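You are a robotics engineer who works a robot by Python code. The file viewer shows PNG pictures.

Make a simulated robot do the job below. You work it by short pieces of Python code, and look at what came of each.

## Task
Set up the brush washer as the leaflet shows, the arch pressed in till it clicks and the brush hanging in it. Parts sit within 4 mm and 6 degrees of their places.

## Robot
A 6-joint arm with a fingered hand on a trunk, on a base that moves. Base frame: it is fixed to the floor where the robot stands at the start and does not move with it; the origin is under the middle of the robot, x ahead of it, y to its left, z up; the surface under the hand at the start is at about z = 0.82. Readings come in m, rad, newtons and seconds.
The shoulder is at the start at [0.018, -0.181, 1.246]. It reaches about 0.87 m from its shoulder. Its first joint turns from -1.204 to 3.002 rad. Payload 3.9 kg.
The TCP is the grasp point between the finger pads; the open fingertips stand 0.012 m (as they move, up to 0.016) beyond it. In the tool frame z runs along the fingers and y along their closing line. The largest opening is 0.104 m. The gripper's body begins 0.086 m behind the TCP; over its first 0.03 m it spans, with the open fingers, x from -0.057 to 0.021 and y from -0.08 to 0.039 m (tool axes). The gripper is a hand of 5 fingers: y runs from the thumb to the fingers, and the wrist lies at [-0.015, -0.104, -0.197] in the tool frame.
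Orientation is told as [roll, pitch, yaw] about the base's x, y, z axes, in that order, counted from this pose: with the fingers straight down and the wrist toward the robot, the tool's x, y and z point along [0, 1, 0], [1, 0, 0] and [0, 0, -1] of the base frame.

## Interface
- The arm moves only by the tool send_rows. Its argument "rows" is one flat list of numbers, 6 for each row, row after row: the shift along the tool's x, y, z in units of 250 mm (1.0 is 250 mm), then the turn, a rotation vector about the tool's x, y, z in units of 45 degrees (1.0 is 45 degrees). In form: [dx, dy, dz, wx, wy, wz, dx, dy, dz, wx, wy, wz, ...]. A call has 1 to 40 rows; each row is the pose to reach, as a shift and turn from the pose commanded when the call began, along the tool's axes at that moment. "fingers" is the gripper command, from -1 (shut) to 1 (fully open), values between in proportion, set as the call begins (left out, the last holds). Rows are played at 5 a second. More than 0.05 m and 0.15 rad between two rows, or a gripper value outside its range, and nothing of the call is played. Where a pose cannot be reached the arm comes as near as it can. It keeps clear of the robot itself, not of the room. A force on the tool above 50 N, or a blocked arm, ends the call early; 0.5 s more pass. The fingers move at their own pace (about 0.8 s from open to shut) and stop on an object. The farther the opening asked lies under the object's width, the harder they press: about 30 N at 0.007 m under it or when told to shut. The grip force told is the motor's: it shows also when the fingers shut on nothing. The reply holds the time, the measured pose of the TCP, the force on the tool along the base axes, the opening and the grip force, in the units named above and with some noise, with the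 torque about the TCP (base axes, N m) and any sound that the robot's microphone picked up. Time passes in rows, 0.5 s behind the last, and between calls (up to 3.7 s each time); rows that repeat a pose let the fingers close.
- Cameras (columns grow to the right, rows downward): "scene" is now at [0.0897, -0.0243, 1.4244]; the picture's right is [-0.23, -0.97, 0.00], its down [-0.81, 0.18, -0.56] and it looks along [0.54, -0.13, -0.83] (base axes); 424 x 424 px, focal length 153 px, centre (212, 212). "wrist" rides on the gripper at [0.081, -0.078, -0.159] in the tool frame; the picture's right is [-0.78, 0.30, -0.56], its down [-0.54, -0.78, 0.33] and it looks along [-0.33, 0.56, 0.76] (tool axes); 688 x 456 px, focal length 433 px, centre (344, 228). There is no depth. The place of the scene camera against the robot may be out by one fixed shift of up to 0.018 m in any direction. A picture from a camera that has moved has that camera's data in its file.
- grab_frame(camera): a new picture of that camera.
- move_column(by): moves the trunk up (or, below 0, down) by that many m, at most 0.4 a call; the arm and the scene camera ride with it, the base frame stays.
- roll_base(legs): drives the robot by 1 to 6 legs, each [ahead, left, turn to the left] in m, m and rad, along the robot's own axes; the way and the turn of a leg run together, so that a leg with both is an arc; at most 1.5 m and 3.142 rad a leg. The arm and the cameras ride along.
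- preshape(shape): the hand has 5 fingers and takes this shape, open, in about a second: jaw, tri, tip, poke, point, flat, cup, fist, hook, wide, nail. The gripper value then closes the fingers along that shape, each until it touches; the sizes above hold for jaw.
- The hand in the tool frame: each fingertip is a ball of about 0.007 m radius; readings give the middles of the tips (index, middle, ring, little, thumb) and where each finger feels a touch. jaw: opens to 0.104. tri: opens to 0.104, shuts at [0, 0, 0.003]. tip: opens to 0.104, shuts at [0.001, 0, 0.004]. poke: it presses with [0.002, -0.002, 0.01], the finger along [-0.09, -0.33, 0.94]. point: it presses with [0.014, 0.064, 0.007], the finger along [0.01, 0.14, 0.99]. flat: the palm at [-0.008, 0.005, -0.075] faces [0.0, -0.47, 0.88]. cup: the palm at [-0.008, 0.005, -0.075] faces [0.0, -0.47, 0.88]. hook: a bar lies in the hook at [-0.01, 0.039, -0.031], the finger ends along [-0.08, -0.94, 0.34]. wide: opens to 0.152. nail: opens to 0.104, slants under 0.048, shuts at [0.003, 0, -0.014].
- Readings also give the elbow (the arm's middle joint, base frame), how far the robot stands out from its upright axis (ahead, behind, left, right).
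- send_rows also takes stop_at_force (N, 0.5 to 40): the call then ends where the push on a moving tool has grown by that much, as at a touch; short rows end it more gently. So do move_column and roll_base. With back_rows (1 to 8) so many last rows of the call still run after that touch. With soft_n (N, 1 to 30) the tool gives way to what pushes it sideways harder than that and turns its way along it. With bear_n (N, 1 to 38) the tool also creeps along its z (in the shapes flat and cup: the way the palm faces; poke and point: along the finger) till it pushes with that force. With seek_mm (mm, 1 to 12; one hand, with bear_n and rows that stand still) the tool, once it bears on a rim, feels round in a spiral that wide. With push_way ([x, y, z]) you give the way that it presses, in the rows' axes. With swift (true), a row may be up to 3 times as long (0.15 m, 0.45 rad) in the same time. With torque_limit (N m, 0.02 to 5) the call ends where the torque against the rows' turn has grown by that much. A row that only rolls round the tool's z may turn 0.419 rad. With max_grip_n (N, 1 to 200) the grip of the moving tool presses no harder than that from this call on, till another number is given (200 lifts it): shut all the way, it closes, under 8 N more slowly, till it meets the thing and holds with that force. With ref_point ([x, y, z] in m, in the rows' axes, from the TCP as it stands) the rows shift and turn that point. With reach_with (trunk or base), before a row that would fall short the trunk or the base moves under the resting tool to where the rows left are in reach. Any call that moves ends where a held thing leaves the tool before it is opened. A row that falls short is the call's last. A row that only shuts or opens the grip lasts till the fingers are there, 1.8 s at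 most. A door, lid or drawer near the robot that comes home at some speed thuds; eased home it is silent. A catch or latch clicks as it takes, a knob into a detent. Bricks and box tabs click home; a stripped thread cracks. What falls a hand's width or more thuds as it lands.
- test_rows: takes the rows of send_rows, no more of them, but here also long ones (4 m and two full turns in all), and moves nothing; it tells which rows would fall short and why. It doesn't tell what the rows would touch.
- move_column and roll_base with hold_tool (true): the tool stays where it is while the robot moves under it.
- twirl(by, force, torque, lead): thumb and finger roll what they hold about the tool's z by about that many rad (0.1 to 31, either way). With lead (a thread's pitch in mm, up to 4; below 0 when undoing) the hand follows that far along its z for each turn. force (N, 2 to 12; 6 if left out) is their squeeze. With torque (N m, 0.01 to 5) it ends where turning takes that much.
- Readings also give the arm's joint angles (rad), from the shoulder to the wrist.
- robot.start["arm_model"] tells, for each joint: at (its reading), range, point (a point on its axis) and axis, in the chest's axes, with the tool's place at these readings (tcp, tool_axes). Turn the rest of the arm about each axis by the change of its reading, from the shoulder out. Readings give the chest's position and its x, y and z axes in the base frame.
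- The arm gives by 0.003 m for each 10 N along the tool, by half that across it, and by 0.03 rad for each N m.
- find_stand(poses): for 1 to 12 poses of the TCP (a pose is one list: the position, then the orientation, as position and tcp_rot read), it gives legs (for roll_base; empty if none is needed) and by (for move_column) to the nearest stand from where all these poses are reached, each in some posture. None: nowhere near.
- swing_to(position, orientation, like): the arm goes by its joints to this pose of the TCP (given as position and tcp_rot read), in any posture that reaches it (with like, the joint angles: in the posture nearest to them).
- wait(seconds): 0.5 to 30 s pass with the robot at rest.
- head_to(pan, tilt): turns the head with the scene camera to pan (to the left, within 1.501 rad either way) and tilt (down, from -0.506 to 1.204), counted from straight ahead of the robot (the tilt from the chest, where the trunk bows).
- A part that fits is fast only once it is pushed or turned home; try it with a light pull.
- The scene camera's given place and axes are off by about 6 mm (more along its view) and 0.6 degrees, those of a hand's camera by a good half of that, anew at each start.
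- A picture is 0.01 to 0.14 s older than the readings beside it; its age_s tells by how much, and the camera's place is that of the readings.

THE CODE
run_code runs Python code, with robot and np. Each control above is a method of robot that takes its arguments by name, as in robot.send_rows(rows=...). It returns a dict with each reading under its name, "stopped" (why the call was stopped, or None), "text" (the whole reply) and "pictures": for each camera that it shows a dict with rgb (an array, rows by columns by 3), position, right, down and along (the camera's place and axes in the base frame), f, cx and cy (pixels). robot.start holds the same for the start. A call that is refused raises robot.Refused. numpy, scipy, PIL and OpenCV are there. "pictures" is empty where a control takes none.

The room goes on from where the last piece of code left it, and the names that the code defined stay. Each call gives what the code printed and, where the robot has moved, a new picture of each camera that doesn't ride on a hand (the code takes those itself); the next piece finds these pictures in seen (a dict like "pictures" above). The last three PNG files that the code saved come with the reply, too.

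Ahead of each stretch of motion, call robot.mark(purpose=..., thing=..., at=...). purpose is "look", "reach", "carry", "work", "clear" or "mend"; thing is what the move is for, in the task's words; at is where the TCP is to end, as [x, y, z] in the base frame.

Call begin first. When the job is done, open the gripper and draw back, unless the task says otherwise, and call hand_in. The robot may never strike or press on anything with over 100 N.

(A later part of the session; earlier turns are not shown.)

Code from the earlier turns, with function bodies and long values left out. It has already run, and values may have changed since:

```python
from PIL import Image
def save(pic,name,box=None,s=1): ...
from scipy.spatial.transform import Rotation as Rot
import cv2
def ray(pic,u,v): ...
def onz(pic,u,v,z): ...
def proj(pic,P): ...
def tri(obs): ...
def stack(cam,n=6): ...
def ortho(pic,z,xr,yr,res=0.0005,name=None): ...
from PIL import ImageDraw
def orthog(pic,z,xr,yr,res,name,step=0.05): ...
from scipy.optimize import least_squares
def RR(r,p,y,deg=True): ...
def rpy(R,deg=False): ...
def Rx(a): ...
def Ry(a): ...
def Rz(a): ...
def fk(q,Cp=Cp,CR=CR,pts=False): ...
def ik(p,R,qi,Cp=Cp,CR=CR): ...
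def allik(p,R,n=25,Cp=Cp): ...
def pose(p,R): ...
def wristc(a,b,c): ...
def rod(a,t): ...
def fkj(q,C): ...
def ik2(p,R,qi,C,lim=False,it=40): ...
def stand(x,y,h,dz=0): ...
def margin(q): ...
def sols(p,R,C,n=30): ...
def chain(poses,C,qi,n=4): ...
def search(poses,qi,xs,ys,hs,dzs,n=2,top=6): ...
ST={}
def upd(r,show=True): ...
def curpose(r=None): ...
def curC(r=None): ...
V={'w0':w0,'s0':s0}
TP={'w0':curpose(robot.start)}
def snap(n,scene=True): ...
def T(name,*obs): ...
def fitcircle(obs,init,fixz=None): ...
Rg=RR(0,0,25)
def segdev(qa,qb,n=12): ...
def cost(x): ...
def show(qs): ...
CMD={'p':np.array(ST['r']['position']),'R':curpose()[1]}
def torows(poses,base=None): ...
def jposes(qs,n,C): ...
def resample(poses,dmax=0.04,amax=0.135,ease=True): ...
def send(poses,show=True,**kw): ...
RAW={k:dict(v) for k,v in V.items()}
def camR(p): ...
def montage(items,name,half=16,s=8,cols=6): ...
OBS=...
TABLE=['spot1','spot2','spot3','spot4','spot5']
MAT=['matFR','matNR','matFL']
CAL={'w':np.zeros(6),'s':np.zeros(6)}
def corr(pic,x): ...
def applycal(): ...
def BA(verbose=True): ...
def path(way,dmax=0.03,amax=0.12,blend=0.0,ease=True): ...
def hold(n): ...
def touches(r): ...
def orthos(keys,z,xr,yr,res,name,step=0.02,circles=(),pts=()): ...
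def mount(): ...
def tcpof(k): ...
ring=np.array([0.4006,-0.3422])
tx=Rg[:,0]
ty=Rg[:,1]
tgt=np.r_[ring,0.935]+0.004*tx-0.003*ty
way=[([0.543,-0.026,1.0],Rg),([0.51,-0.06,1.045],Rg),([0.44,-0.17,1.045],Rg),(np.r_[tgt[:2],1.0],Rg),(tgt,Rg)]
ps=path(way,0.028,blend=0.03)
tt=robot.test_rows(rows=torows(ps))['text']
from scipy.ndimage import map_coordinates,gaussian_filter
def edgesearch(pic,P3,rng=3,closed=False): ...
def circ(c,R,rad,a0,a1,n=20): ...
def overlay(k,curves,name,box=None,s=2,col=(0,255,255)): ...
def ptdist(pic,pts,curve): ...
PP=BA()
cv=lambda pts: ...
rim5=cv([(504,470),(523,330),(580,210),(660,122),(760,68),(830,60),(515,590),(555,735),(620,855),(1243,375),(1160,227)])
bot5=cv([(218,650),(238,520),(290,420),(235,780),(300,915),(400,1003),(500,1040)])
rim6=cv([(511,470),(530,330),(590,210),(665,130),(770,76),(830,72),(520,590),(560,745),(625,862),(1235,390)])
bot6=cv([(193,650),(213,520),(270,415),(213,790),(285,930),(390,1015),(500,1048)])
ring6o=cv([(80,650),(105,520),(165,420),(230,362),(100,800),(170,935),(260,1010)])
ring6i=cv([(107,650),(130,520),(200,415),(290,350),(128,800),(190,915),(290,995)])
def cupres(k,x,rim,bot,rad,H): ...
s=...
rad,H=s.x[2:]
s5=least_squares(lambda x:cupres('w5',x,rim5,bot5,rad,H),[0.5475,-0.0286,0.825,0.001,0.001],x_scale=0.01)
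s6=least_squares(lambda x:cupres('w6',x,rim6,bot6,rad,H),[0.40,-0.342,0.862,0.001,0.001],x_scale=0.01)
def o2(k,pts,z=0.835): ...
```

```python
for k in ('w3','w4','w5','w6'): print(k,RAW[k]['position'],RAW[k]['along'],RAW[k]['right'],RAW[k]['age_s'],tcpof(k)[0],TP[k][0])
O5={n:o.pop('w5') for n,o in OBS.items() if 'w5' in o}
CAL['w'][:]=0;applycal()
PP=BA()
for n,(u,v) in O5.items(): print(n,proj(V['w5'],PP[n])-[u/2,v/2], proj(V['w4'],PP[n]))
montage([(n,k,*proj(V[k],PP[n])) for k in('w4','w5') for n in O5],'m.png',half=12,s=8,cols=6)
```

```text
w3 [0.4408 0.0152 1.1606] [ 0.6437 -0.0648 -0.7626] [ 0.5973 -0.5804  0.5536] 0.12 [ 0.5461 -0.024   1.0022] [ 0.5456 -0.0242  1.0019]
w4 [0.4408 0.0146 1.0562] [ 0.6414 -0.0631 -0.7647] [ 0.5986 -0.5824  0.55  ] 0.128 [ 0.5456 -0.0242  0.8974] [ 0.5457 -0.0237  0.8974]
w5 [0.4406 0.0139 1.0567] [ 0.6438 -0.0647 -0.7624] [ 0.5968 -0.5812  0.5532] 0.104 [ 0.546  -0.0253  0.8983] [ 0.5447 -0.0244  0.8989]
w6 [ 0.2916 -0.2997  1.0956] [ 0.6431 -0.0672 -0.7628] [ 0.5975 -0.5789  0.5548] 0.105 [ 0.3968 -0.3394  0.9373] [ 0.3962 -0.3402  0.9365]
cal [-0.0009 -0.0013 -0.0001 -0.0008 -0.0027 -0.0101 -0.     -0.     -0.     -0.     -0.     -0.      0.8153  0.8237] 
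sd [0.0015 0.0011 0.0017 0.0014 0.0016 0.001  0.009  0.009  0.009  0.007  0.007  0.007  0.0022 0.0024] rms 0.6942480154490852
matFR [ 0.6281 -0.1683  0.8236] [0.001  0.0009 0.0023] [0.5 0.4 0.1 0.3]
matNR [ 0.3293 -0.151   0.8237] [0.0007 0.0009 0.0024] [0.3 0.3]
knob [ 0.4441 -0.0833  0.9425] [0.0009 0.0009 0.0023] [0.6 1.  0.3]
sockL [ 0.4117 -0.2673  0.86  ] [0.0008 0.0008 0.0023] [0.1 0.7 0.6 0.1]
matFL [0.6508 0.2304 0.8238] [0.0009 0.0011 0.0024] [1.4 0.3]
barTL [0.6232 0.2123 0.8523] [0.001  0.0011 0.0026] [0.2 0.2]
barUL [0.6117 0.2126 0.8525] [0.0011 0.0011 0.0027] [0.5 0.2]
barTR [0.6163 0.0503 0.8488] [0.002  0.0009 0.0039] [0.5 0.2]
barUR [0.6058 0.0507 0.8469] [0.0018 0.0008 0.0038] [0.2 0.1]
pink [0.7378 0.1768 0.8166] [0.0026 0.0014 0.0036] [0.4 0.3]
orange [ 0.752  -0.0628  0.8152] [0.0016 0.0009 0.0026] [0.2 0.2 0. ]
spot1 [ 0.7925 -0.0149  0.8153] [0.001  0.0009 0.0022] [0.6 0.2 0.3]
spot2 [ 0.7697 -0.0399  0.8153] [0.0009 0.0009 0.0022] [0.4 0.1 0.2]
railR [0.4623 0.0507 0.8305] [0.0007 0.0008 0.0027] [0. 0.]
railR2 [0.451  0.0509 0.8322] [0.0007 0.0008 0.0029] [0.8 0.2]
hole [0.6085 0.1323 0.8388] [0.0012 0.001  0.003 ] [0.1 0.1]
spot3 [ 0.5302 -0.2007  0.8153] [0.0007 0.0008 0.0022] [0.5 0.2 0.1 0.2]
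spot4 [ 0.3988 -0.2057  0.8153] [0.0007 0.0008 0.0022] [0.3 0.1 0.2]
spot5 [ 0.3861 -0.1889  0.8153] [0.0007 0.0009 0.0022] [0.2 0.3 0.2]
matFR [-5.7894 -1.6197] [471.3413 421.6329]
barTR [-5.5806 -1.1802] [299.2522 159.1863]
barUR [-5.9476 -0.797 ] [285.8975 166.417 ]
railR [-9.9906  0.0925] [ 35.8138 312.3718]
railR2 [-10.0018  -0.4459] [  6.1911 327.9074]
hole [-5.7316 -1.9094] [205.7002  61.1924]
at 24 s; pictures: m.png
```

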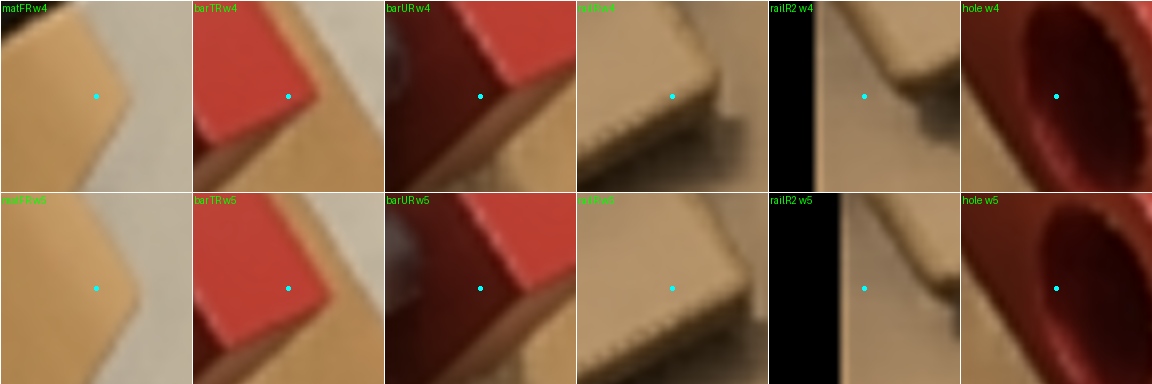

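```python
snap('6b'); applycal()
print(RAW['w6b']['position'],RAW['w6b']['along'],RAW['w6b']['right'],RAW['w6b']['age_s'])
def shift(a,b,box):
    A=np.asarray(V[a]['rgb']).mean(2)[box[1]:box[3],box[0]:box[2]];B=np.asarray(V[b]['rgb']).mean(2)[box[1]:box[3],box[0]:box[2]]
    return np.round(cv2.phaseCorrelate(A,B,cv2.createHanningWindow(A.shape[::-1],cv2.CV_64F))[0],2)
print('w6->w6b',shift('w6','w6b',(0,0,128,128)),shift('w6','w6b',(280,20,460,140)),shift('w6','w6b',(60,160,260,300)))
print('w4->w5',shift('w4','w5',(0,250,128,378)),shift('w4','w5',(150,10,330,190)),shift('w4','w5',(330,0,520,140)))
def perview(sig=(0.003,0.006)):
    names=list(OBS); views=sorted({k for o in OBS.values() for k in o}); nv=len(views)
    P0=[PP[n] if n in PP else tri([(V[k],u/2,v/2) for k,(u,v) in OBS[n].items()])[0] for n in names]
    def f(x):
        cw=x[:6]; zt,zm=x[6:8]; E=x[8:8+6*nv].reshape(nv,6); P=x[8+6*nv:].reshape(-1,3); cams={}
        for k,e in zip(views,E):
            c=corr(RAW[k],np.r_[cw[:3],cw[3:]+e[3:]]); c['position']=c['position']+e[:3]; cams[k]=c
        out=[]
        for n,p in zip(names,P):
            for k,(u,v) in OBS[n].items(): out+=list((proj(cams[k],p)-[u/2,v/2])/0.4)
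            if n in TABLE: out.append((p[2]-zt)/0.0002)
            if n in MAT: out.append((p[2]-zm)/0.0004)
        out+=list(cw[:3]/0.002)+list(cw[3:]/0.004)+list((E[:,:3]/sig[0]).ravel())+list((E[:,3:]/sig[1]).ravel())
        return np.array(out)
    s=least_squares(f,np.r_[CAL['w'],0.816,0.824,np.zeros(6*nv),np.ravel(P0)],x_scale=0.001)
    print(s.x[:8],'rms',np.sqrt(np.mean(s.fun**2)))
    for k,e in zip(views,s.x[8:8+6*nv].reshape(nv,6)): print(k,(e*1000).round(1))
for n in O5: OBS[n]['w5']=O5[n]
perview((0.002,0.002))
```

```text
[ 0.2916 -0.2997  1.0956] [ 0.6431 -0.0672 -0.7628] [ 0.5975 -0.5789  0.5548] 0.105
w6->w6b [0. 0.] [0. 0.] [0.01 0.01]
w4->w5 [1.07 0.07] [-0.23  0.87] [-0.96  1.04]
[-0.0003 -0.0001 -0.0002 -0.0007  0.0039 -0.0034  0.8187  0.8274] rms 0.36238225175123534
w0 [ 0.4 -0.3 -1.  -0.2  0.   0.6]
w1 [-0.   0.6 -0.4 -0.4 -0.1 -1. ]
w2 [ 0.4  0.3  1.6 -0.6 -0.4 -0.1]
w3 [ 0.5 -1.5  0.1  0.3  2.   0.3]
w5 [-0.8  0.6 -0.5  0.3 -0.2 -0.5]
w6 [-0.4  0.3  0.2  0.4 -0.3 -0.3]
at 24 s; pictures: none, as the robot has not moved
```

```python
from scipy.sparse import lil_matrix
EV={}; SIG={'w3':(0.002,0.004),'w4':(0.002,0.002),'w2':(0.0015,0.002)}
def cam_of(k,c,e):
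    p=corr(RAW[k],np.r_[c[:3],c[3:]+e[3:]]); p['position']=p['position']+e[:3]; return p
def applycal():
    for k in V:
        if k not in RAW: RAW[k]=dict(V[k])
        V[k]=cam_of(k,CAL[k[0]],EV.get(k,np.zeros(6)))
ZZ=[0.819,0.827]
def BA(verbose=True):
    applycal()
    names=[n for n in OBS if len(OBS[n])>1]; views=sorted({k for n in names for k in OBS[n]}); nv=len(views)
    P0=[tri([(V[k],u/2,v/2) for k,(u,v) in OBS[n].items()])[0] for n in names]
    sg=np.array([np.repeat(SIG.get(k,(0.0008,0.0012)),3) for k in views])
    byv={k:[(i,OBS[n][k]) for i,n in enumerate(names) if k in OBS[n]] for k in views}
    byv={k:(np.array([i for i,_ in l]),np.array([o for _,o in l])/2) for k,l in byv.items()}
    iT=[i for i,n in enumerate(names) if n in TABLE]; iM=[i for i,n in enumerate(names) if n in MAT]
    def f(x):
        cw,cs_=x[:6],x[6:12]; zt,zm=x[12:14]; E=x[14:14+6*nv].reshape(nv,6); P=x[14+6*nv:].reshape(-1,3); out=[]
        for k,e in zip(views,E):
            out.append(((proj(cam_of(k,cw if k[0]=='w' else cs_,e),P[byv[k][0]])-byv[k][1])/(0.35 if k[0]=='w' else 0.3)).ravel())
        out+=[(P[iT,2]-zt)/0.0002,(P[iM,2]-zm)/0.0004,cw[:3]/0.002,cw[3:]/0.004,cs_[:3]/0.009,cs_[3:]/0.007,(E/sg).ravel()]
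        return np.concatenate(out)
    s=least_squares(f,np.r_[CAL['w'],CAL['s'],ZZ,np.ravel([EV.get(k,np.zeros(6)) for k in views]),np.ravel(P0)],x_scale=0.001,loss='soft_l1',f_scale=2,max_nfev=40)
    CAL['w'],CAL['s']=s.x[:6],s.x[6:12]; ZZ[:]=s.x[12:14]
    for k,e in zip(views,s.x[14:14+6*nv].reshape(nv,6)): EV[k]=e
    applycal(); sd=np.sqrt(np.diag(np.linalg.inv(s.jac.T@s.jac)))
    print('cal',s.x[:14],'\nsd',sd[:14],'rms',np.sqrt(np.mean(s.fun**2)))
    PP=dict(zip(names,s.x[14+6*nv:].reshape(-1,3)))
    if verbose:
        for k in views: print(k,(EV[k]*1000).round(1))
        for i,n in enumerate(names): print(n,PP[n],sd[14+6*nv+3*i:17+6*nv+3*i],np.round([np.linalg.norm(proj(V[k],PP[n])-[u/2,v/2]) for k,(u,v) in OBS[n].items()],1))
    return PP
PP=BA()
rim3=[(358,700),(520,508),(684,690),(530,868),(410,555),(640,572),(650,790),(410,815)]
def cupf(x):
    c=np.r_[x[:2],ZZ[1]]; top=circ(c+[0,0,x[3]],np.eye(3),x[2]+0.0003,0,360,720)
    return cupres('w5',np.r_[c,0,0],rim5,bot5,x[2],x[3])+ptdist(V['w3'],rim3,top)
s=least_squares(cupf,[0.5475,-0.0286,0.051,0.092],x_scale=0.01); print('cup5',s.x,np.abs(s.fun).max()); rad,H=s.x[2:]
s5=least_squares(lambda x:cupres('w5',x,rim5,bot5,rad,H),[0.5475,-0.0286,0.825,0.001,0.001],x_scale=0.01); print('cup5 free',s5.x,np.abs(s5.fun).max())
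s6=least_squares(lambda x:cupres('w6',x,rim6,bot6,rad,H),[0.40,-0.342,0.862,0.001,0.001],x_scale=0.01); print('cup6',s6.x,np.degrees(s6.x[3:]),np.abs(s6.fun).max())
for z in (0.835,0.838,0.841): print(z,fitcircle([('w6',ring6o)],[0.4,-0.34,z,0.058],z),fitcircle([('w6',ring6i)],[0.4,-0.34,z,0.055],z))
orthos(['w6','w1'],0.838,(0.32,0.49),(-0.42,-0.23),0.00025,'b.png',circles=[(0.4,-0.3415,0.058)])
```

```text
cal [-0.0006 -0.0006 -0.0002 -0.0007  0.0048 -0.0028  0.      0.      0.     -0.     -0.     -0.      0.8191  0.8278] 
sd [0.0017 0.0017 0.0018 0.0023 0.003  0.0024 0.009  0.009  0.009  0.007  0.007  0.007  0.0024 0.0024] rms 0.39986159465811516
w0 [ 0.4 -0.4 -0.6 -0.2  0.2  0.5]
w1 [-0.2  0.3 -0.1 -0.3 -0.1 -0.5]
w2 [ 0.4  0.2  1.7 -0.3  0.1  0.1]
w3 [-0.1 -1.6 -0.4  1.6  5.4  1. ]
w5 [-0.2  0.2 -0.1  0.1 -0.1 -0.3]
w6 [-0.1  0.   0.3  0.3 -0.  -0.1]
matFR [ 0.6287 -0.1722  0.8278] [0.0019 0.002  0.0024] [0.1 0.2 0.4 0.1 0.1]
matNR [ 0.3317 -0.1528  0.8278] [0.0016 0.0018 0.0024] [0.  0.1]
knob [ 0.4458 -0.086   0.944 ] [0.0016 0.0017 0.0023] [0.1 0.2 0. ]
sockL [ 0.412  -0.2689  0.8635] [0.0017 0.0018 0.0024] [0.2 0.2 0.1 0.1]
matFL [0.6554 0.2252 0.8279] [0.0022 0.0022 0.0024] [0.3 0.2]
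barTL [0.6295 0.2094 0.8525] [0.0022 0.0021 0.0027] [0.2 0.1]
barUL [0.6178 0.2096 0.8527] [0.0022 0.0021 0.0027] [0.5 0.3]
barTR [0.6198 0.0463 0.8509] [0.0022 0.0019 0.0029] [0.4 0.3 0.1]
barUR [0.6091 0.0468 0.8497] [0.0022 0.0019 0.0029] [0.2 0.1 0.1]
pink [0.7446 0.1725 0.8181] [0.003  0.0023 0.0033] [0.2 0.1]
orange [ 0.754  -0.0678  0.8194] [0.0025 0.0021 0.0027] [0.  0.1 0.1]
spot1 [ 0.7957 -0.0203  0.8191] [0.0024 0.0022 0.0024] [0.2 0.2 0.2]
spot2 [ 0.7725 -0.0451  0.8191] [0.0023 0.0021 0.0024] [0.1 0.1 0.1]
railR [0.4664 0.0483 0.8305] [0.0017 0.0018 0.0029] [0.5 0.2 0.3]
railR2 [0.4549 0.0485 0.8322] [0.0017 0.0018 0.0028] [0.5 0.2 0.2]
hole [0.6136 0.1289 0.8394] [0.0021 0.002  0.0027] [0.1 0.1 0.1]
spot3 [ 0.531  -0.2036  0.8191] [0.0018 0.0019 0.0024] [0.1 0.1 0.1 0. ]
spot4 [ 0.4002 -0.2076  0.8191] [0.0016 0.0018 0.0024] [0.2 0.2 0.1]
spot5 [ 0.3877 -0.1909  0.8191] [0.0016 0.0018 0.0024] [0.1 0.1 0. ]
cup5 [ 0.5523 -0.0306  0.0517  0.0892] 2.5299018403511178
cup5 free [ 0.5526 -0.0306  0.8283 -0.0012 -0.0024] 1.4122472146124134
cup6 [ 0.4009 -0.3433  0.8665  0.0261  0.0236] [1.4936 1.3504] 1.2709634011220419
0.835 (array([ 0.4047, -0.3403,  1.8239,  0.0589]), np.float64(0.00034119719462036985)) (array([ 0.4046, -0.3401,  0.8352,  0.0553]), np.float64(0.0004967247579624051))
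0.838 (array([ 0.4034, -0.3398,  0.838 ,  0.0582]), np.float64(0.0003372703482141942)) (array([ 0.4033, -0.3397,  0.8456,  0.0547]), np.float64(0.000491010900653982))
0.841 (array([ 0.4021, -0.3393,  0.841 ,  0.0575]), np.float64(0.0003333327022754101)) (array([ 0.402 , -0.3392,  0.8372,  0.054 ]), np.float64(0.00048529780086267044))
at 24 s; pictures: b.png
```

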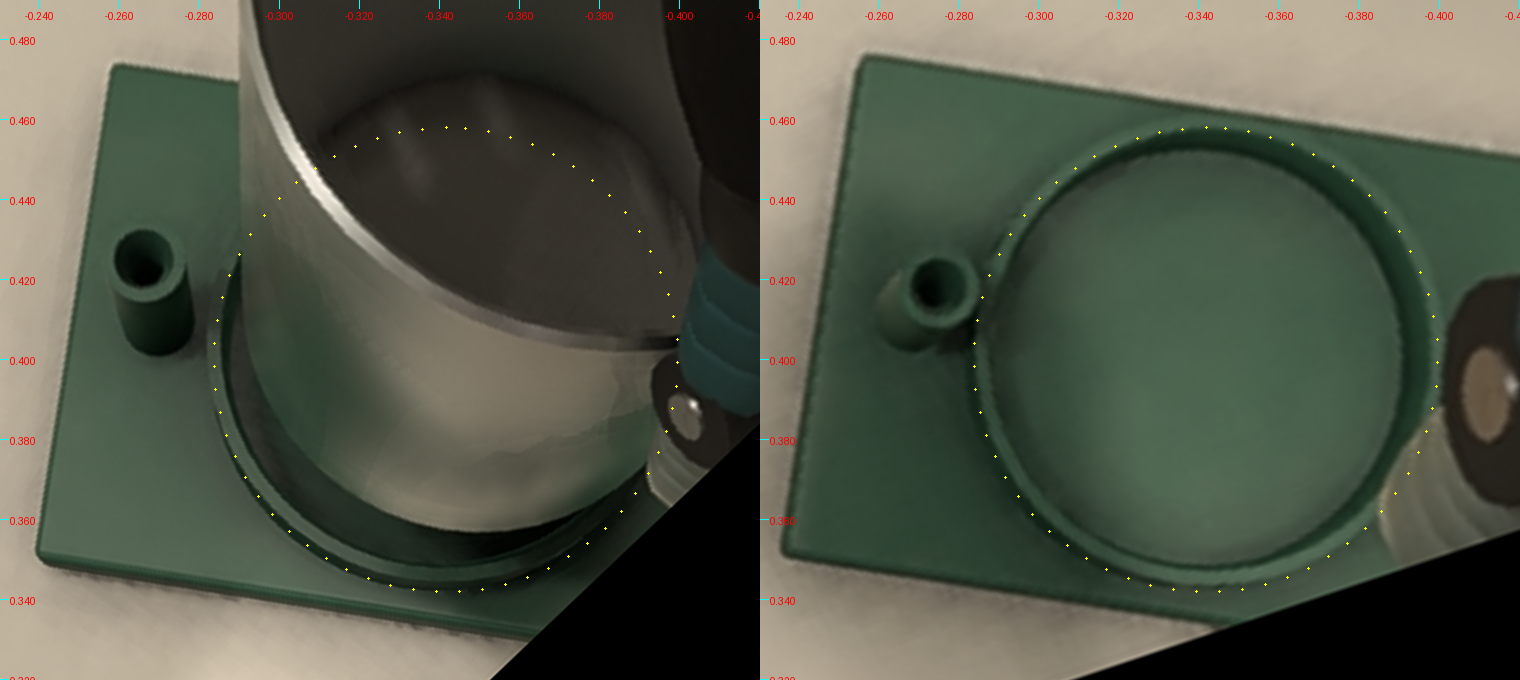

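```python
def moved(pivot,dR,newpivot):
    return np.array(newpivot)+dR@(CMD['p']-np.array(pivot)), dR@CMD['R']
dR=Rot.from_rotvec([-s6.x[3],-s6.x[4],0]).as_matrix()
piv=s6.x[:3]
a=moved(piv,dR,[0.4023,-0.3407,0.853]); b=moved(piv,dR,[0.4023,-0.3407,0.823])
robot.mark(purpose='carry',thing='cup',at=b[0].tolist())
r=send(path([a,b],0.005,ease=False),stop_at_force=5); touches(r)
snap('7'); applycal(); print(tcpof('w7')[0],b[0]); save(V['w7'],'w7.png',s=2)
```

```text
{'t': 26.8, 'stopped': "stopped in row 9: the force on the tool changed by as much as was asked; the commanded pose now lies on the row's line, as far along as the tool got", 'position': [0.3975, -0.3362, 0.9048], 'tcp_rot': [-0.031, -0.012, 0.436], 'wrist_force': [-0.4, 0.2, -0.7], 'ft_torque': [-0.08, 0.12, 0.0], 'grip_width': 0.108, 'grasp_force': 15.7, 'joint angles': [0.028, 1.072, 0.0, 1.227, 1.581, -0.958, -0.935], 'robot x, y, heading': [-0.0036, 0.2548, 0.001]}
t: 26.8
position: [0.3975, -0.3362, 0.9048]
tcp_rot: [-0.031, -0.012, 0.436]
wrist_force: [-0.4, 0.2, -0.7]
ft_torque: [-0.08, 0.12, 0.0]
grip_width: 0.108
grasp_force: 15.7
shape: wide
fingertips: [[0.0062, 0.0606, 0.0006], [-0.011, 0.0578, 0.004], [-0.0282, 0.0554, 0.0009], [-0.0431, 0.055, -0.0183], [-0.0002, -0.0609, 0.0007]]
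touch: [[0.0055, 0.0524, -0.0207], [-0.0109, 0.0523, 0.004], [-0.0237, 0.0495, 0.0007], -, [0.0011, -0.0474, -0.0206]]
joint angles: [0.028, 1.072, 0.0, 1.227, 1.581, -0.958, -0.935]
elbow: [0.0447, -0.2191, 1.1893]
joints allow a turn about the tool's z of: [3.142, -0.524]
trunk travel left (down, up): [-0.448, 0.009]
robot x, y, heading: [-0.0036, 0.2548, 0.001]
stands out: [0.473, 0.284, 0.284, 0.696]
chest position: [-0.0286, 0.2459, 1.3448]
chest axes: [[1.0, 0.0029, -0.0008], [-0.0029, 1.0, 0.005], [0.0008, -0.005, 1.0]]
head pan, tilt: [-0.229, 0.944]
stopped in row 9: the force on the tool changed by as much as was asked; the commanded pose now lies on the row's line, as far along as the tool got
    fingertips: [[0.0062, 0.0606, 0.0006], [-0.011, 0.0578, 0.004], [-0.0282, 0.0554, 0.0009], [-0.0431, 0.055, -0.0183], [-0.0002, -0.0609, 0.0007]]
    touch: [[0.0055, 0.0524, -0.0207], [-0.0109, 0.0523, 0.004], [-0.0237, 0.0495, 0.0007], -, [0.0011, -0.0474, -0.0206]]
    elbow: [0.0447, -0.2191, 1.1893]
    joints allow a turn about the tool's z of: [3.142, -0.524]
    stopped in row 9: the force on the tool changed by as much as was asked; the commanded pose now lies on the row's line, as far along as the tool got
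[ 0.3965 -0.335   0.9039] [ 0.396  -0.3355  0.8912]
at 27 s; pictures: scene, w7.png
```

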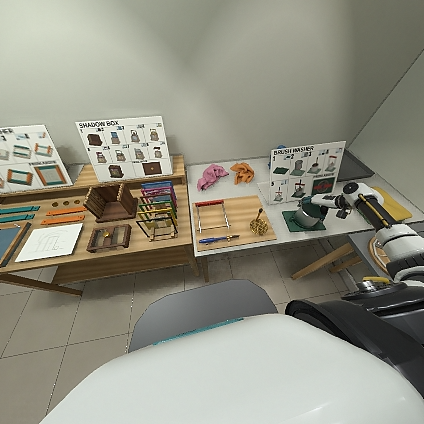

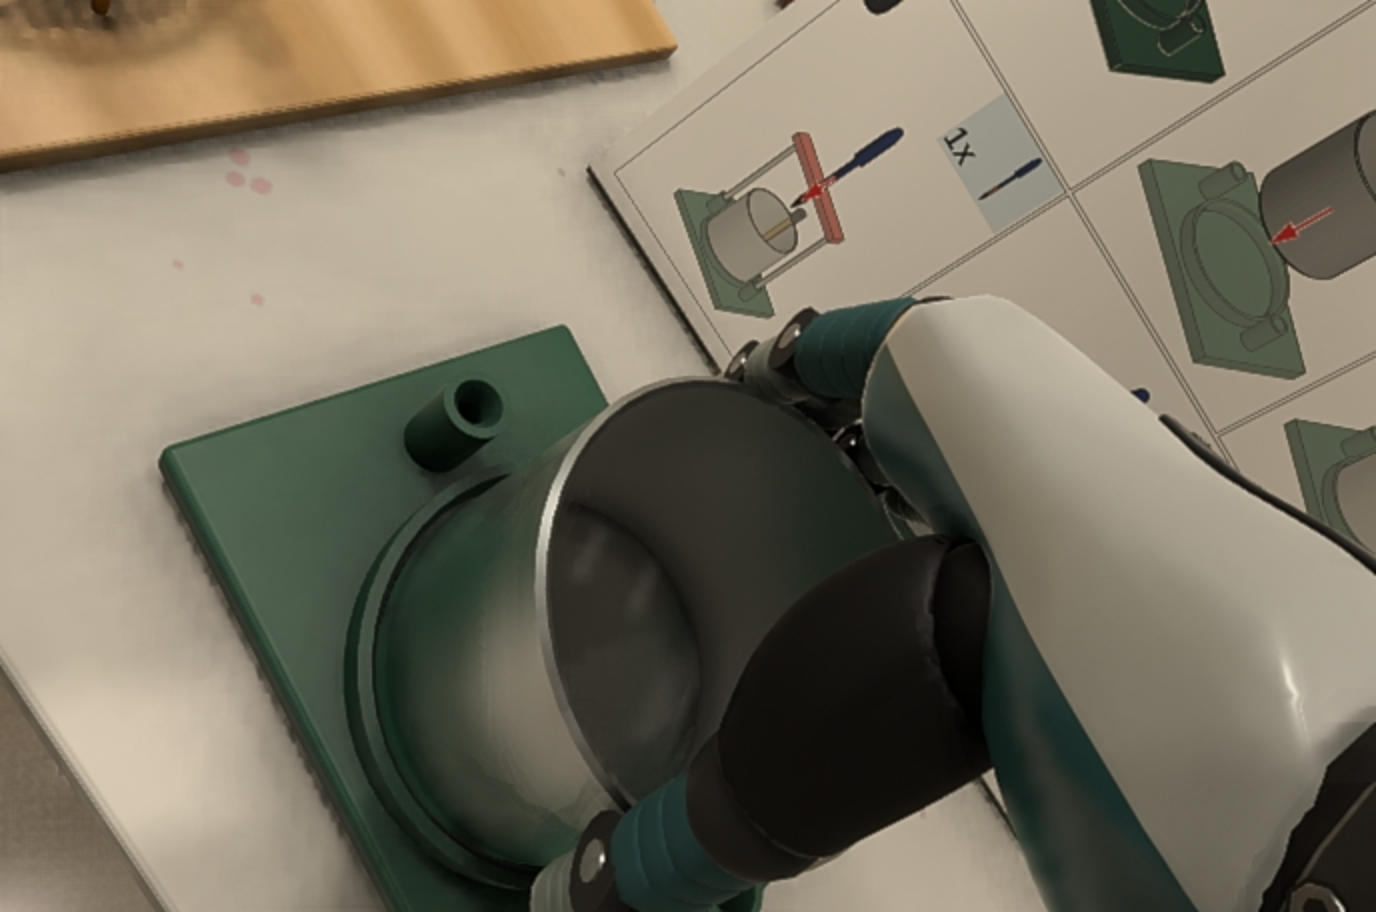

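```python
CMD['p'],CMD['R']=tcpof('w7')
robot.mark(purpose='clear',thing='cup',at=[0.40,-0.33,1.0])
p=CMD['p'].copy()
ps=hold(3)+path([(p+[0,0,0.05],CMD['R']),([0.40,-0.33,1.0],Rg)],0.025,blend=0.015)
r=send(ps,fingers=0.8); touches(r)
r=upd(robot.preshape(shape='tri')); touches(r)
snap('8'); applycal(); save(V['w8'],'w8.png',s=2)
```

```text
{'t': 29.7, 'stopped': None, 'position': [0.4013, -0.3297, 0.9977], 'tcp_rot': [0.0, 0.0, 0.437], 'wrist_force': [0.9, 0.0, 0.0], 'ft_torque': [-0.03, 0.01, -0.02], 'grip_width': 0.1366, 'grasp_force': 0.0, 'joint angles': [-0.099, 1.353, 0.0, 1.408, 1.803, -0.927, -0.766], 'robot x, y, heading': [-0.0036, 0.2548, 0.001]}
    fingertips: [[0.0057, 0.0755, -0.0081], [-0.0115, 0.0755, -0.0072], [-0.0283, 0.0757, -0.0102], [-0.043, 0.0706, -0.0303], [0.0004, -0.0763, -0.0075]]
    elbow: [0.034, -0.2503, 1.2713]
    joints allow a turn about the tool's z of: [0.175, -0.873]
{'t': 30.6, 'stopped': None, 'position': [0.4016, -0.3301, 0.9978], 'tcp_rot': [0.0, 0.0, 0.437], 'wrist_force': [0.5, -0.2, 0.7], 'ft_torque': [-0.02, -0.01, 0.01], 'grip_width': 0.0965, 'grasp_force': 0.1, 'joint angles': [-0.096, 1.351, 0.0, 1.407, 1.801, -0.929, -0.768], 'robot x, y, heading': [-0.0036, 0.2548, 0.001]}
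    fingertips: [[0.0088, 0.059, 0.0027], [-0.0097, 0.0601, 0.0036], [-0.0245, -0.0072, -0.051], [-0.037, -0.0091, -0.056], [0.0015, -0.06, 0.0007]]
    elbow: [0.0366, -0.2491, 1.2688]
at 31 s; pictures: scene, w8.png
```

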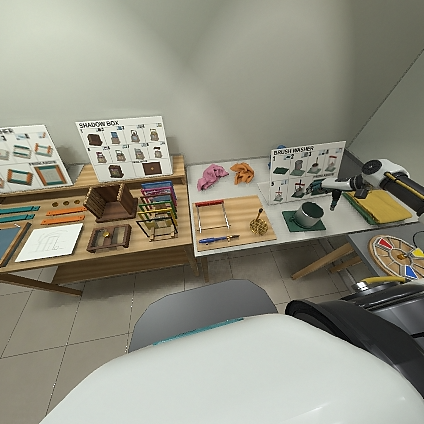

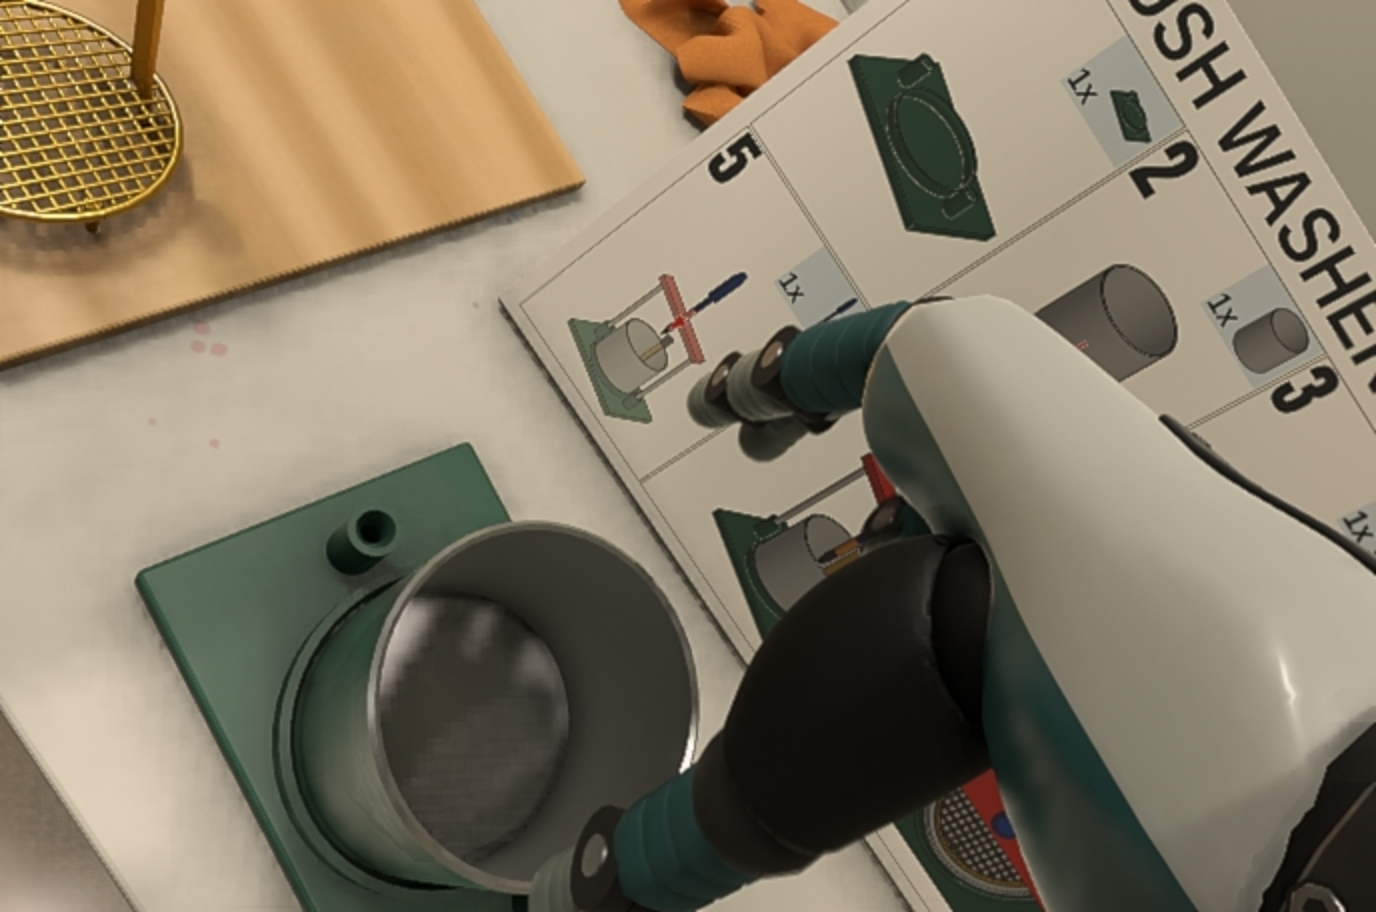

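```python
OBS['matFR']['w8']=(585,180);OBS['sockL']['w8']=(373,529);OBS['spot3']['w8']=(475,304);OBS['spot4']['w8']=(214,443);OBS['spot5']['w8']=(152,422)
OBS['matFR']['w7']=(678,46);OBS['sockL']['w7']=(479,403);OBS['spot3']['w7']=(561,173);OBS['spot4']['w7']=(258,300);OBS['spot5']['w7']=(178,264)
OBS['spot6']={'w0':(267,566),'w1':(232,609),'w6':(243,242),'w7':(261,185),'w8':(219,349)}; TABLE.append('spot6')
montage([(n,k,u/2,v/2) for n,o in OBS.items() for k,(u,v) in o.items() if k in('w7','w8') or n=='spot6'],'m.png',half=12,s=8,cols=8)
PP=BA(False); print(PP['sockL'],PP['knob'])
rim8=[(368,705),(385,620),(430,560),(530,520),(620,555),(680,635),(698,720),(385,785),(440,862),(520,893)]
print('rim',fitcircle([('w8',rim8)],[0.4,-0.34,0.92,0.0517]))
for z in (0.918,0.921,0.924): print(z,fitcircle([('w8',rim8)],[0.4,-0.34,z,0.0517],z))
orthos(['w1','w2','w8'],0.849,(0.35,0.475),(-0.145,-0.02),0.00025,'b.png',pts=[PP['knob'][:2]])
overlay('w8',[circ(np.array([0.402,-0.341,0.839]),np.eye(3),0.058,0,360,90),circ(np.array([0.402,-0.341,0.921]),np.eye(3),0.052,0,360,90)],'a.png',(100,220,380,456),4)
```

```text
cal [-0.0006 -0.0005 -0.0002 -0.0006  0.0055 -0.0022 -0.      0.     -0.      0.      0.      0.      0.8189  0.828 ] 
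sd [0.0017 0.0016 0.0018 0.0021 0.0028 0.0022 0.009  0.009  0.009  0.007  0.007  0.007  0.0023 0.0023] rms 0.4509963247706359
[ 0.4119 -0.269   0.8635] [ 0.4459 -0.0862  0.9439]
rim (array([ 0.2958, -0.2893,  1.1577,  0.    ]), np.float64(1.5376774002684664e-09))
0.918 (array([ 0.4029, -0.3412,  0.918 ,  0.0523]), np.float64(0.001049470534203574))
0.921 (array([ 0.4016, -0.3406,  4.1051,  0.0516]), np.float64(0.0010363180199951805))
0.924 (array([ 0.4002, -0.3399,  0.926 ,  0.051 ]), np.float64(0.0010231892754238026))
at 31 s; pictures: m.png, b.png, a.png
```

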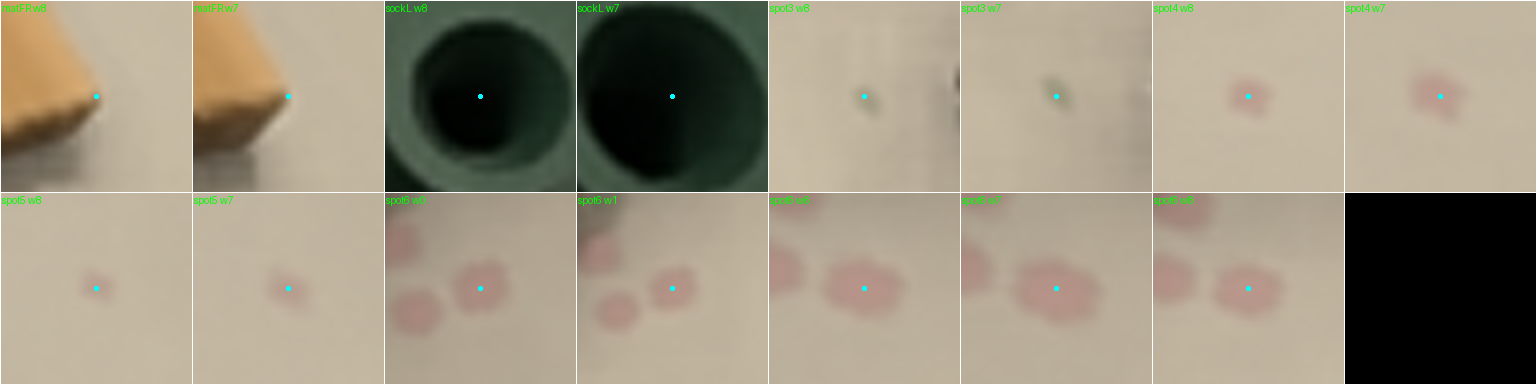

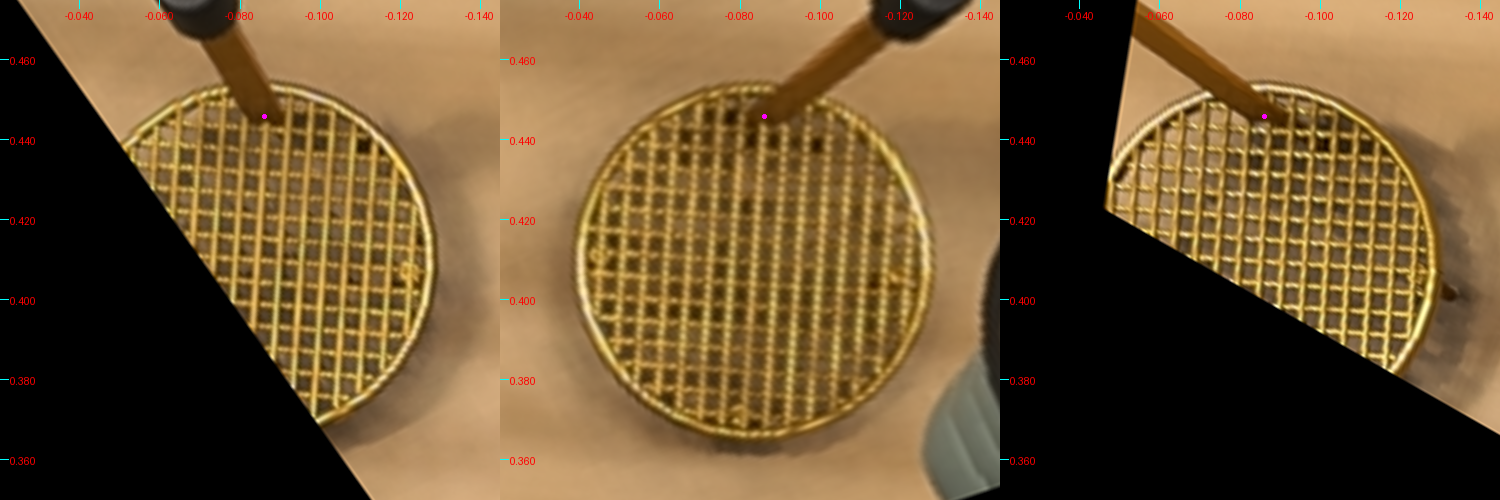

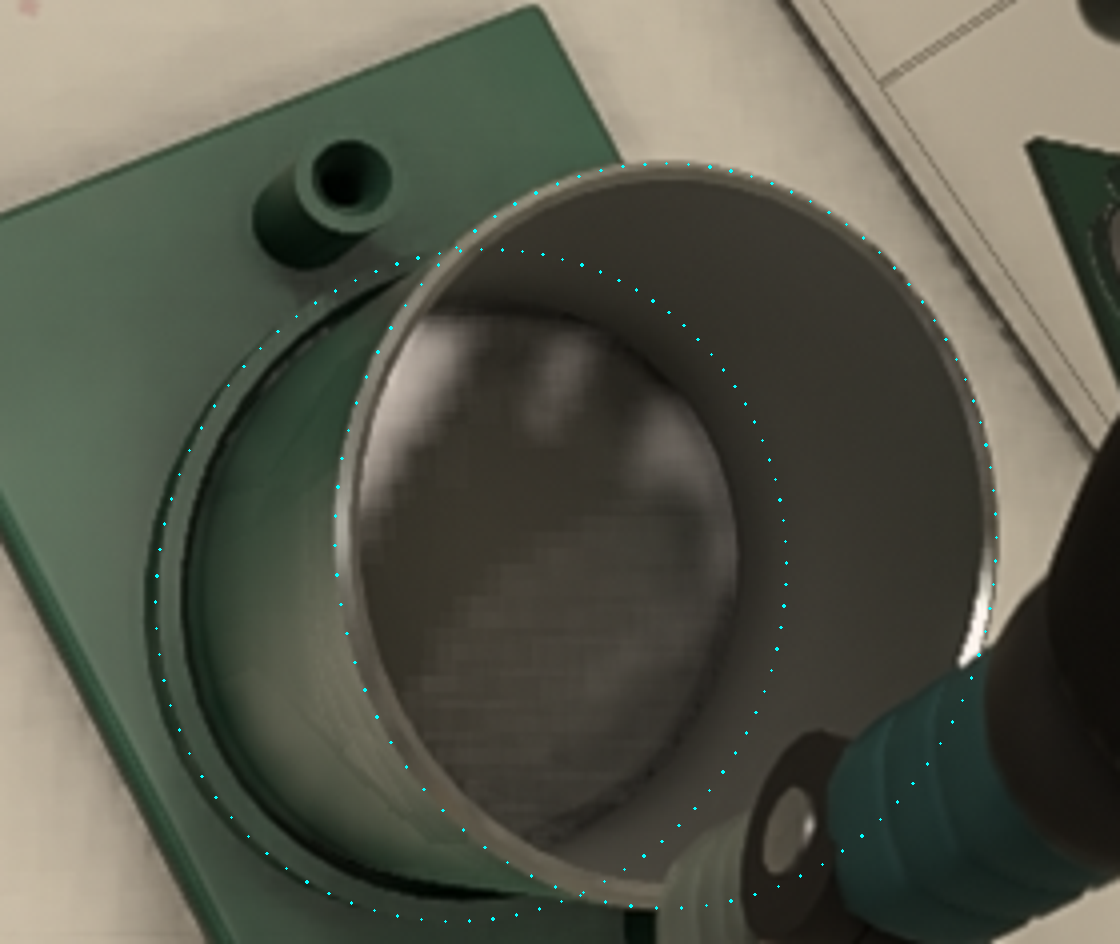

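```python
OBS['sockL']['w8']=(375.7,529);OBS['matFR']['w8']=(586,180.5);OBS['spot3']['w8']=(475.5,304.7);OBS['spot4']['w8']=(214.5,443);OBS['spot5']['w8']=(152.4,421.7)
OBS['sockL']['w7']=(479,402);OBS['spot3']['w7']=(561,172.5);OBS['spot4']['w7']=(257.5,299.5);OBS['spot5']['w7']=(178,264.5);OBS['spot6']['w7']=(261.3,185.5)
PP=BA(False); print(PP['sockL'],PP['knob'])
C=curC(); qn=np.array(ST['r']['joint angles'])
def cond(way,C,q,n=8,start=None):
    pts=[start or (CMD['p'],CMD['R'])]+[(np.array(p,float),R) for p,R in way]; out=[]
    for (a,Ra),(b,Rb) in zip(pts[:-1],pts[1:]):
        rv=Rot.from_matrix(Rb@Ra.T).as_rotvec(); mn=9;mm=9;me=0
        for t in np.linspace(0,1,n+1)[1:]:
            q,e=ik2(a+(b-a)*t,Rot.from_rotvec(rv*t).as_matrix()@Ra,q,C); mn=min(mn,np.linalg.svd(fkj(q,C)[2])[1][-1]); mm=min(mm,margin(q)); me=max(me,e)
        out.append((round(mn,3),round(mm,2),round(me,3),q.round(2)))
    return out
print(np.linalg.svd(fkj(qn,C)[2])[1])
for yw in (0,10,20,30,40):
    Ra=RR(0,0,yw);Rb=RR(0,0,yw-4.6)
    print(yw)
    for o in cond([([0.446,-0.086,1.0],Ra),([0.446,-0.086,0.937],Ra),([0.446,-0.086,1.05],Ra),([0.438,-0.346,1.05],Rb),([0.438,-0.346,0.942],Rb)],C,qn): print('   ',*o)
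```

```text
cal [-0.0007 -0.0006 -0.0002 -0.0006  0.0052 -0.0024  0.     -0.      0.      0.      0.     -0.      0.8187  0.8278] 
sd [0.0017 0.0016 0.0018 0.0021 0.0028 0.0022 0.009  0.009  0.009  0.007  0.007  0.007  0.0023 0.0023] rms 0.39446601961472705
[ 0.4121 -0.2689  0.8635] [ 0.4459 -0.086   0.9439]
[0.7216 0.5902 0.317  0.2227 0.0722 0.0273]
0
    0.0 0.24 0.003 [-0.91  2.1   0.    2.    0.02 -0.42  2.08]
    0.033 -0.0 0.0 [-1.15  2.27  0.    1.78 -0.46 -0.4   2.71]
    0.034 0.05 0.0 [-0.71  2.    0.    2.14  0.41 -0.51  1.64]
    0.0 0.4 0.009 [-0.15  1.42  0.    1.56  1.37 -0.78  0.1 ]
    0.023 0.98 0.0 [ 0.06  1.02  0.    1.36  1.1  -0.88 -0.13]
10
    0.002 0.24 0.0 [-0.91  2.07  0.    1.92 -0.11 -0.25  2.04]
    0.009 -0.17 0.0 [-1.14  2.31  0.    1.64 -1.02 -0.26  3.18]
    0.009 -0.09 0.0 [-0.69  1.96  0.    2.11  0.5  -0.39  1.38]
    0.0 0.43 0.003 [ 0.02  1.33  0.    1.47  1.47 -0.93 -0.24]
    0.03 1.06 0.0 [ 0.14  1.02  0.    1.27  1.26 -0.95 -0.43]
20
    0.017 0.47 0.0 [ 0.05  0.74  0.    2.04  0.82 -1.31 -0.01]
    0.061 0.49 0.0 [ 0.01  0.61  0.    1.92  0.73 -1.23 -0.14]
    0.047 0.4 0.0 [ 0.1   0.85  0.    2.11  0.91 -1.37  0.09]
    0.015 0.45 0.0 [ 0.17  1.24  0.    1.36  1.52 -1.1  -0.52]
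    0.036 0.91 0.0 [ 0.24  1.    0.    1.15  1.36 -1.06 -0.72]
30
    0.022 0.52 0.0 [ 0.08  0.78  0.    2.    0.98 -1.31 -0.2 ]
    0.062 0.53 0.0 [ 0.04  0.65  0.    1.88  0.89 -1.24 -0.34]
    0.049 0.45 0.0 [ 0.13  0.89  0.    2.06  1.07 -1.35 -0.1 ]
    0.029 0.51 0.0 [ 0.34  1.16  0.    1.23  1.51 -1.29 -0.77]
    0.038 0.73 0.0 [ 0.39  0.96  0.    1.    1.39 -1.21 -0.99]
40
    0.026 0.58 0.0 [ 0.12  0.8   0.    1.94  1.12 -1.35 -0.4 ]
    0.064 0.59 0.0 [ 0.09  0.68  0.    1.82  1.03 -1.29 -0.53]
    0.052 0.51 0.0 [ 0.17  0.9   0.    2.    1.2  -1.38 -0.3 ]
    0.037 0.53 0.0 [ 0.52  1.07  0.    1.09  1.46 -1.48 -1.01]
    0.028 0.55 0.0 [ 0.58  0.91  0.    0.78  1.33 -1.37 -1.27]
at 31 s; pictures: none, as the robot has not moved
```

```python
Rs=RR(0,0,35)
robot.mark(purpose='reach',thing='sieve',at=[0.446,-0.086,0.939])
ps=path([([0.425,-0.22,1.01],Rs),([0.4459,-0.086,1.0],Rs),([0.4459,-0.086,0.975],Rs)],0.032,blend=0.025)
r=send(ps+ps[-1:],fingers=-0.05); touches(r)
snap('9'); applycal(); print(tcpof('w9')[0],CMD['p'],proj(V['w9'],PP['knob'])*2)
overlay('w9',[PP['knob'],circ(np.array([0.4098,-0.0838,0.849]),np.eye(3),0.045,0,360,60)],'w9.png')
```

```text
{'t': 33.4, 'stopped': None, 'position': [0.4445, -0.0845, 0.9766], 'tcp_rot': [0.003, 0.003, 0.608], 'wrist_force': [0.1, 0.3, -0.2], 'ft_torque': [0.0, -0.02, -0.01], 'grip_width': 0.0493, 'grasp_force': 0.0, 'joint angles': [0.086, 0.74, 0.0, 1.937, 1.005, -1.314, -0.335], 'robot x, y, heading': [-0.0036, 0.2548, 0.001]}
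    fingertips: [[0.0086, 0.0327, 0.0032], [-0.0091, 0.0328, 0.0037], [-0.0248, -0.0068, -0.0556], [-0.036, -0.0075, -0.0621], [-0.0002, -0.0334, 0.0033]]
    elbow: [0.0613, -0.15, 1.1032]
    joints allow a turn about the tool's z of: [2.443, -1.047]
[ 0.4466 -0.0841  0.975 ] [ 0.4459 -0.086   0.975 ] [610.1747 646.8154]
at 33 s; pictures: scene, w9.png
```

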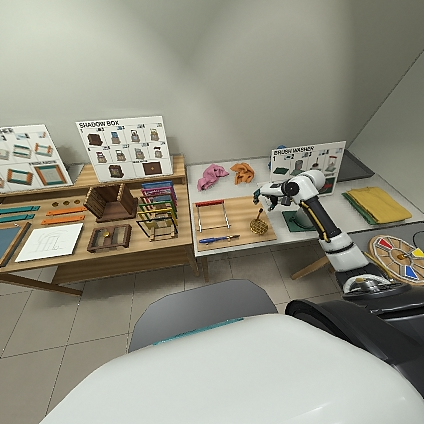

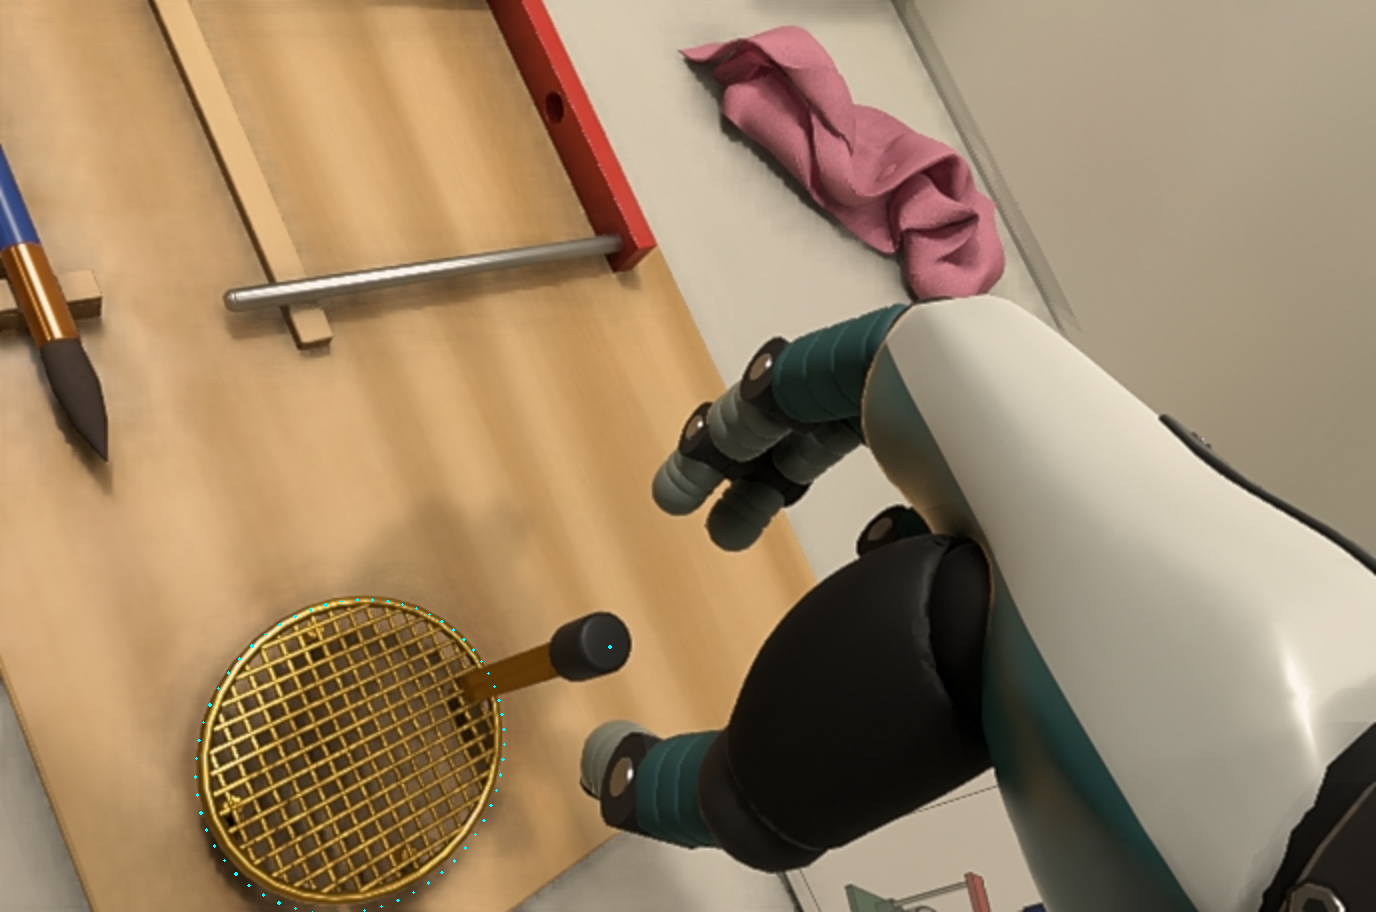

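```python
OBS['knob']['w9']=(605,641);OBS['barTR']['w9']=(656,245);OBS['barUR']['w9']=(638,251);OBS['hole']['w9']=(554,108);OBS['pink']['w9']=(678,51);OBS['railR']['w9']=(333,336);OBS['railR2']['w9']=(299,343)
OBS['btip']={'w2':(294,725),'w9':(107,462)}
OBS['legR']={'w2':(276,591),'w9':(232,298)}
OBS['fer1']={'w2':(163,653),'w9':(17,248)}
montage([(n,k,u/2,v/2) for n,o in OBS.items() for k,(u,v) in o.items() if k in('w9',) or n in('btip','legR')],'m.png',half=16,s=6,cols=8)
def toolcam(k):
    t,M=mount(); p=dict(RAW[k]); p['position']=t; p['right'],p['down'],p['along']=M.T; return corr(p,CAL['w'])
PP=BA(False); print(PP['knob'],EV['w9'],PP['btip'],PP['legR'])
V['t']=toolcam('w9'); tips=np.array(ST['r']['fingertips'])
def ball(c,pic,rr=0.007):
    d=c-pic['position']; d/=np.linalg.norm(d); a=np.cross(d,[1,0,0]);a/=np.linalg.norm(a); return circ(c,np.array([a,np.cross(d,a),d]).T,rr,0,360,24)
overlay('t',[ball(tips[i],V['t']) for i in (0,1,4)],'a.png',(260,190,420,440),5); V.pop('t')
def intool(k,P):
    c=toolcam(k); q=camR(V[k]).T@(np.asarray(P)-V[k]['position']).T; return (camR(c)@q).T+c['position']
print('knob in tool',intool('w9',PP['knob']))
```

```text
cal [-0.0019 -0.0004 -0.001  -0.002   0.0065 -0.0032  0.      0.      0.      0.     -0.      0.      0.818   0.8273] 
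sd [0.0017 0.0015 0.0019 0.0019 0.0026 0.0022 0.009  0.009  0.009  0.007  0.007  0.007  0.0024 0.0025] rms 0.5041652537379004
[ 0.445  -0.0855  0.943 ] [-0.0001 -0.001   0.0006  0.0001  0.0003 -0.0008] [0.3822 0.0257 0.8406] [0.4364 0.0679 0.8408]
knob in tool [ 0.0006 -0.0013  0.0327]
at 33 s; pictures: m.png, a.png
```

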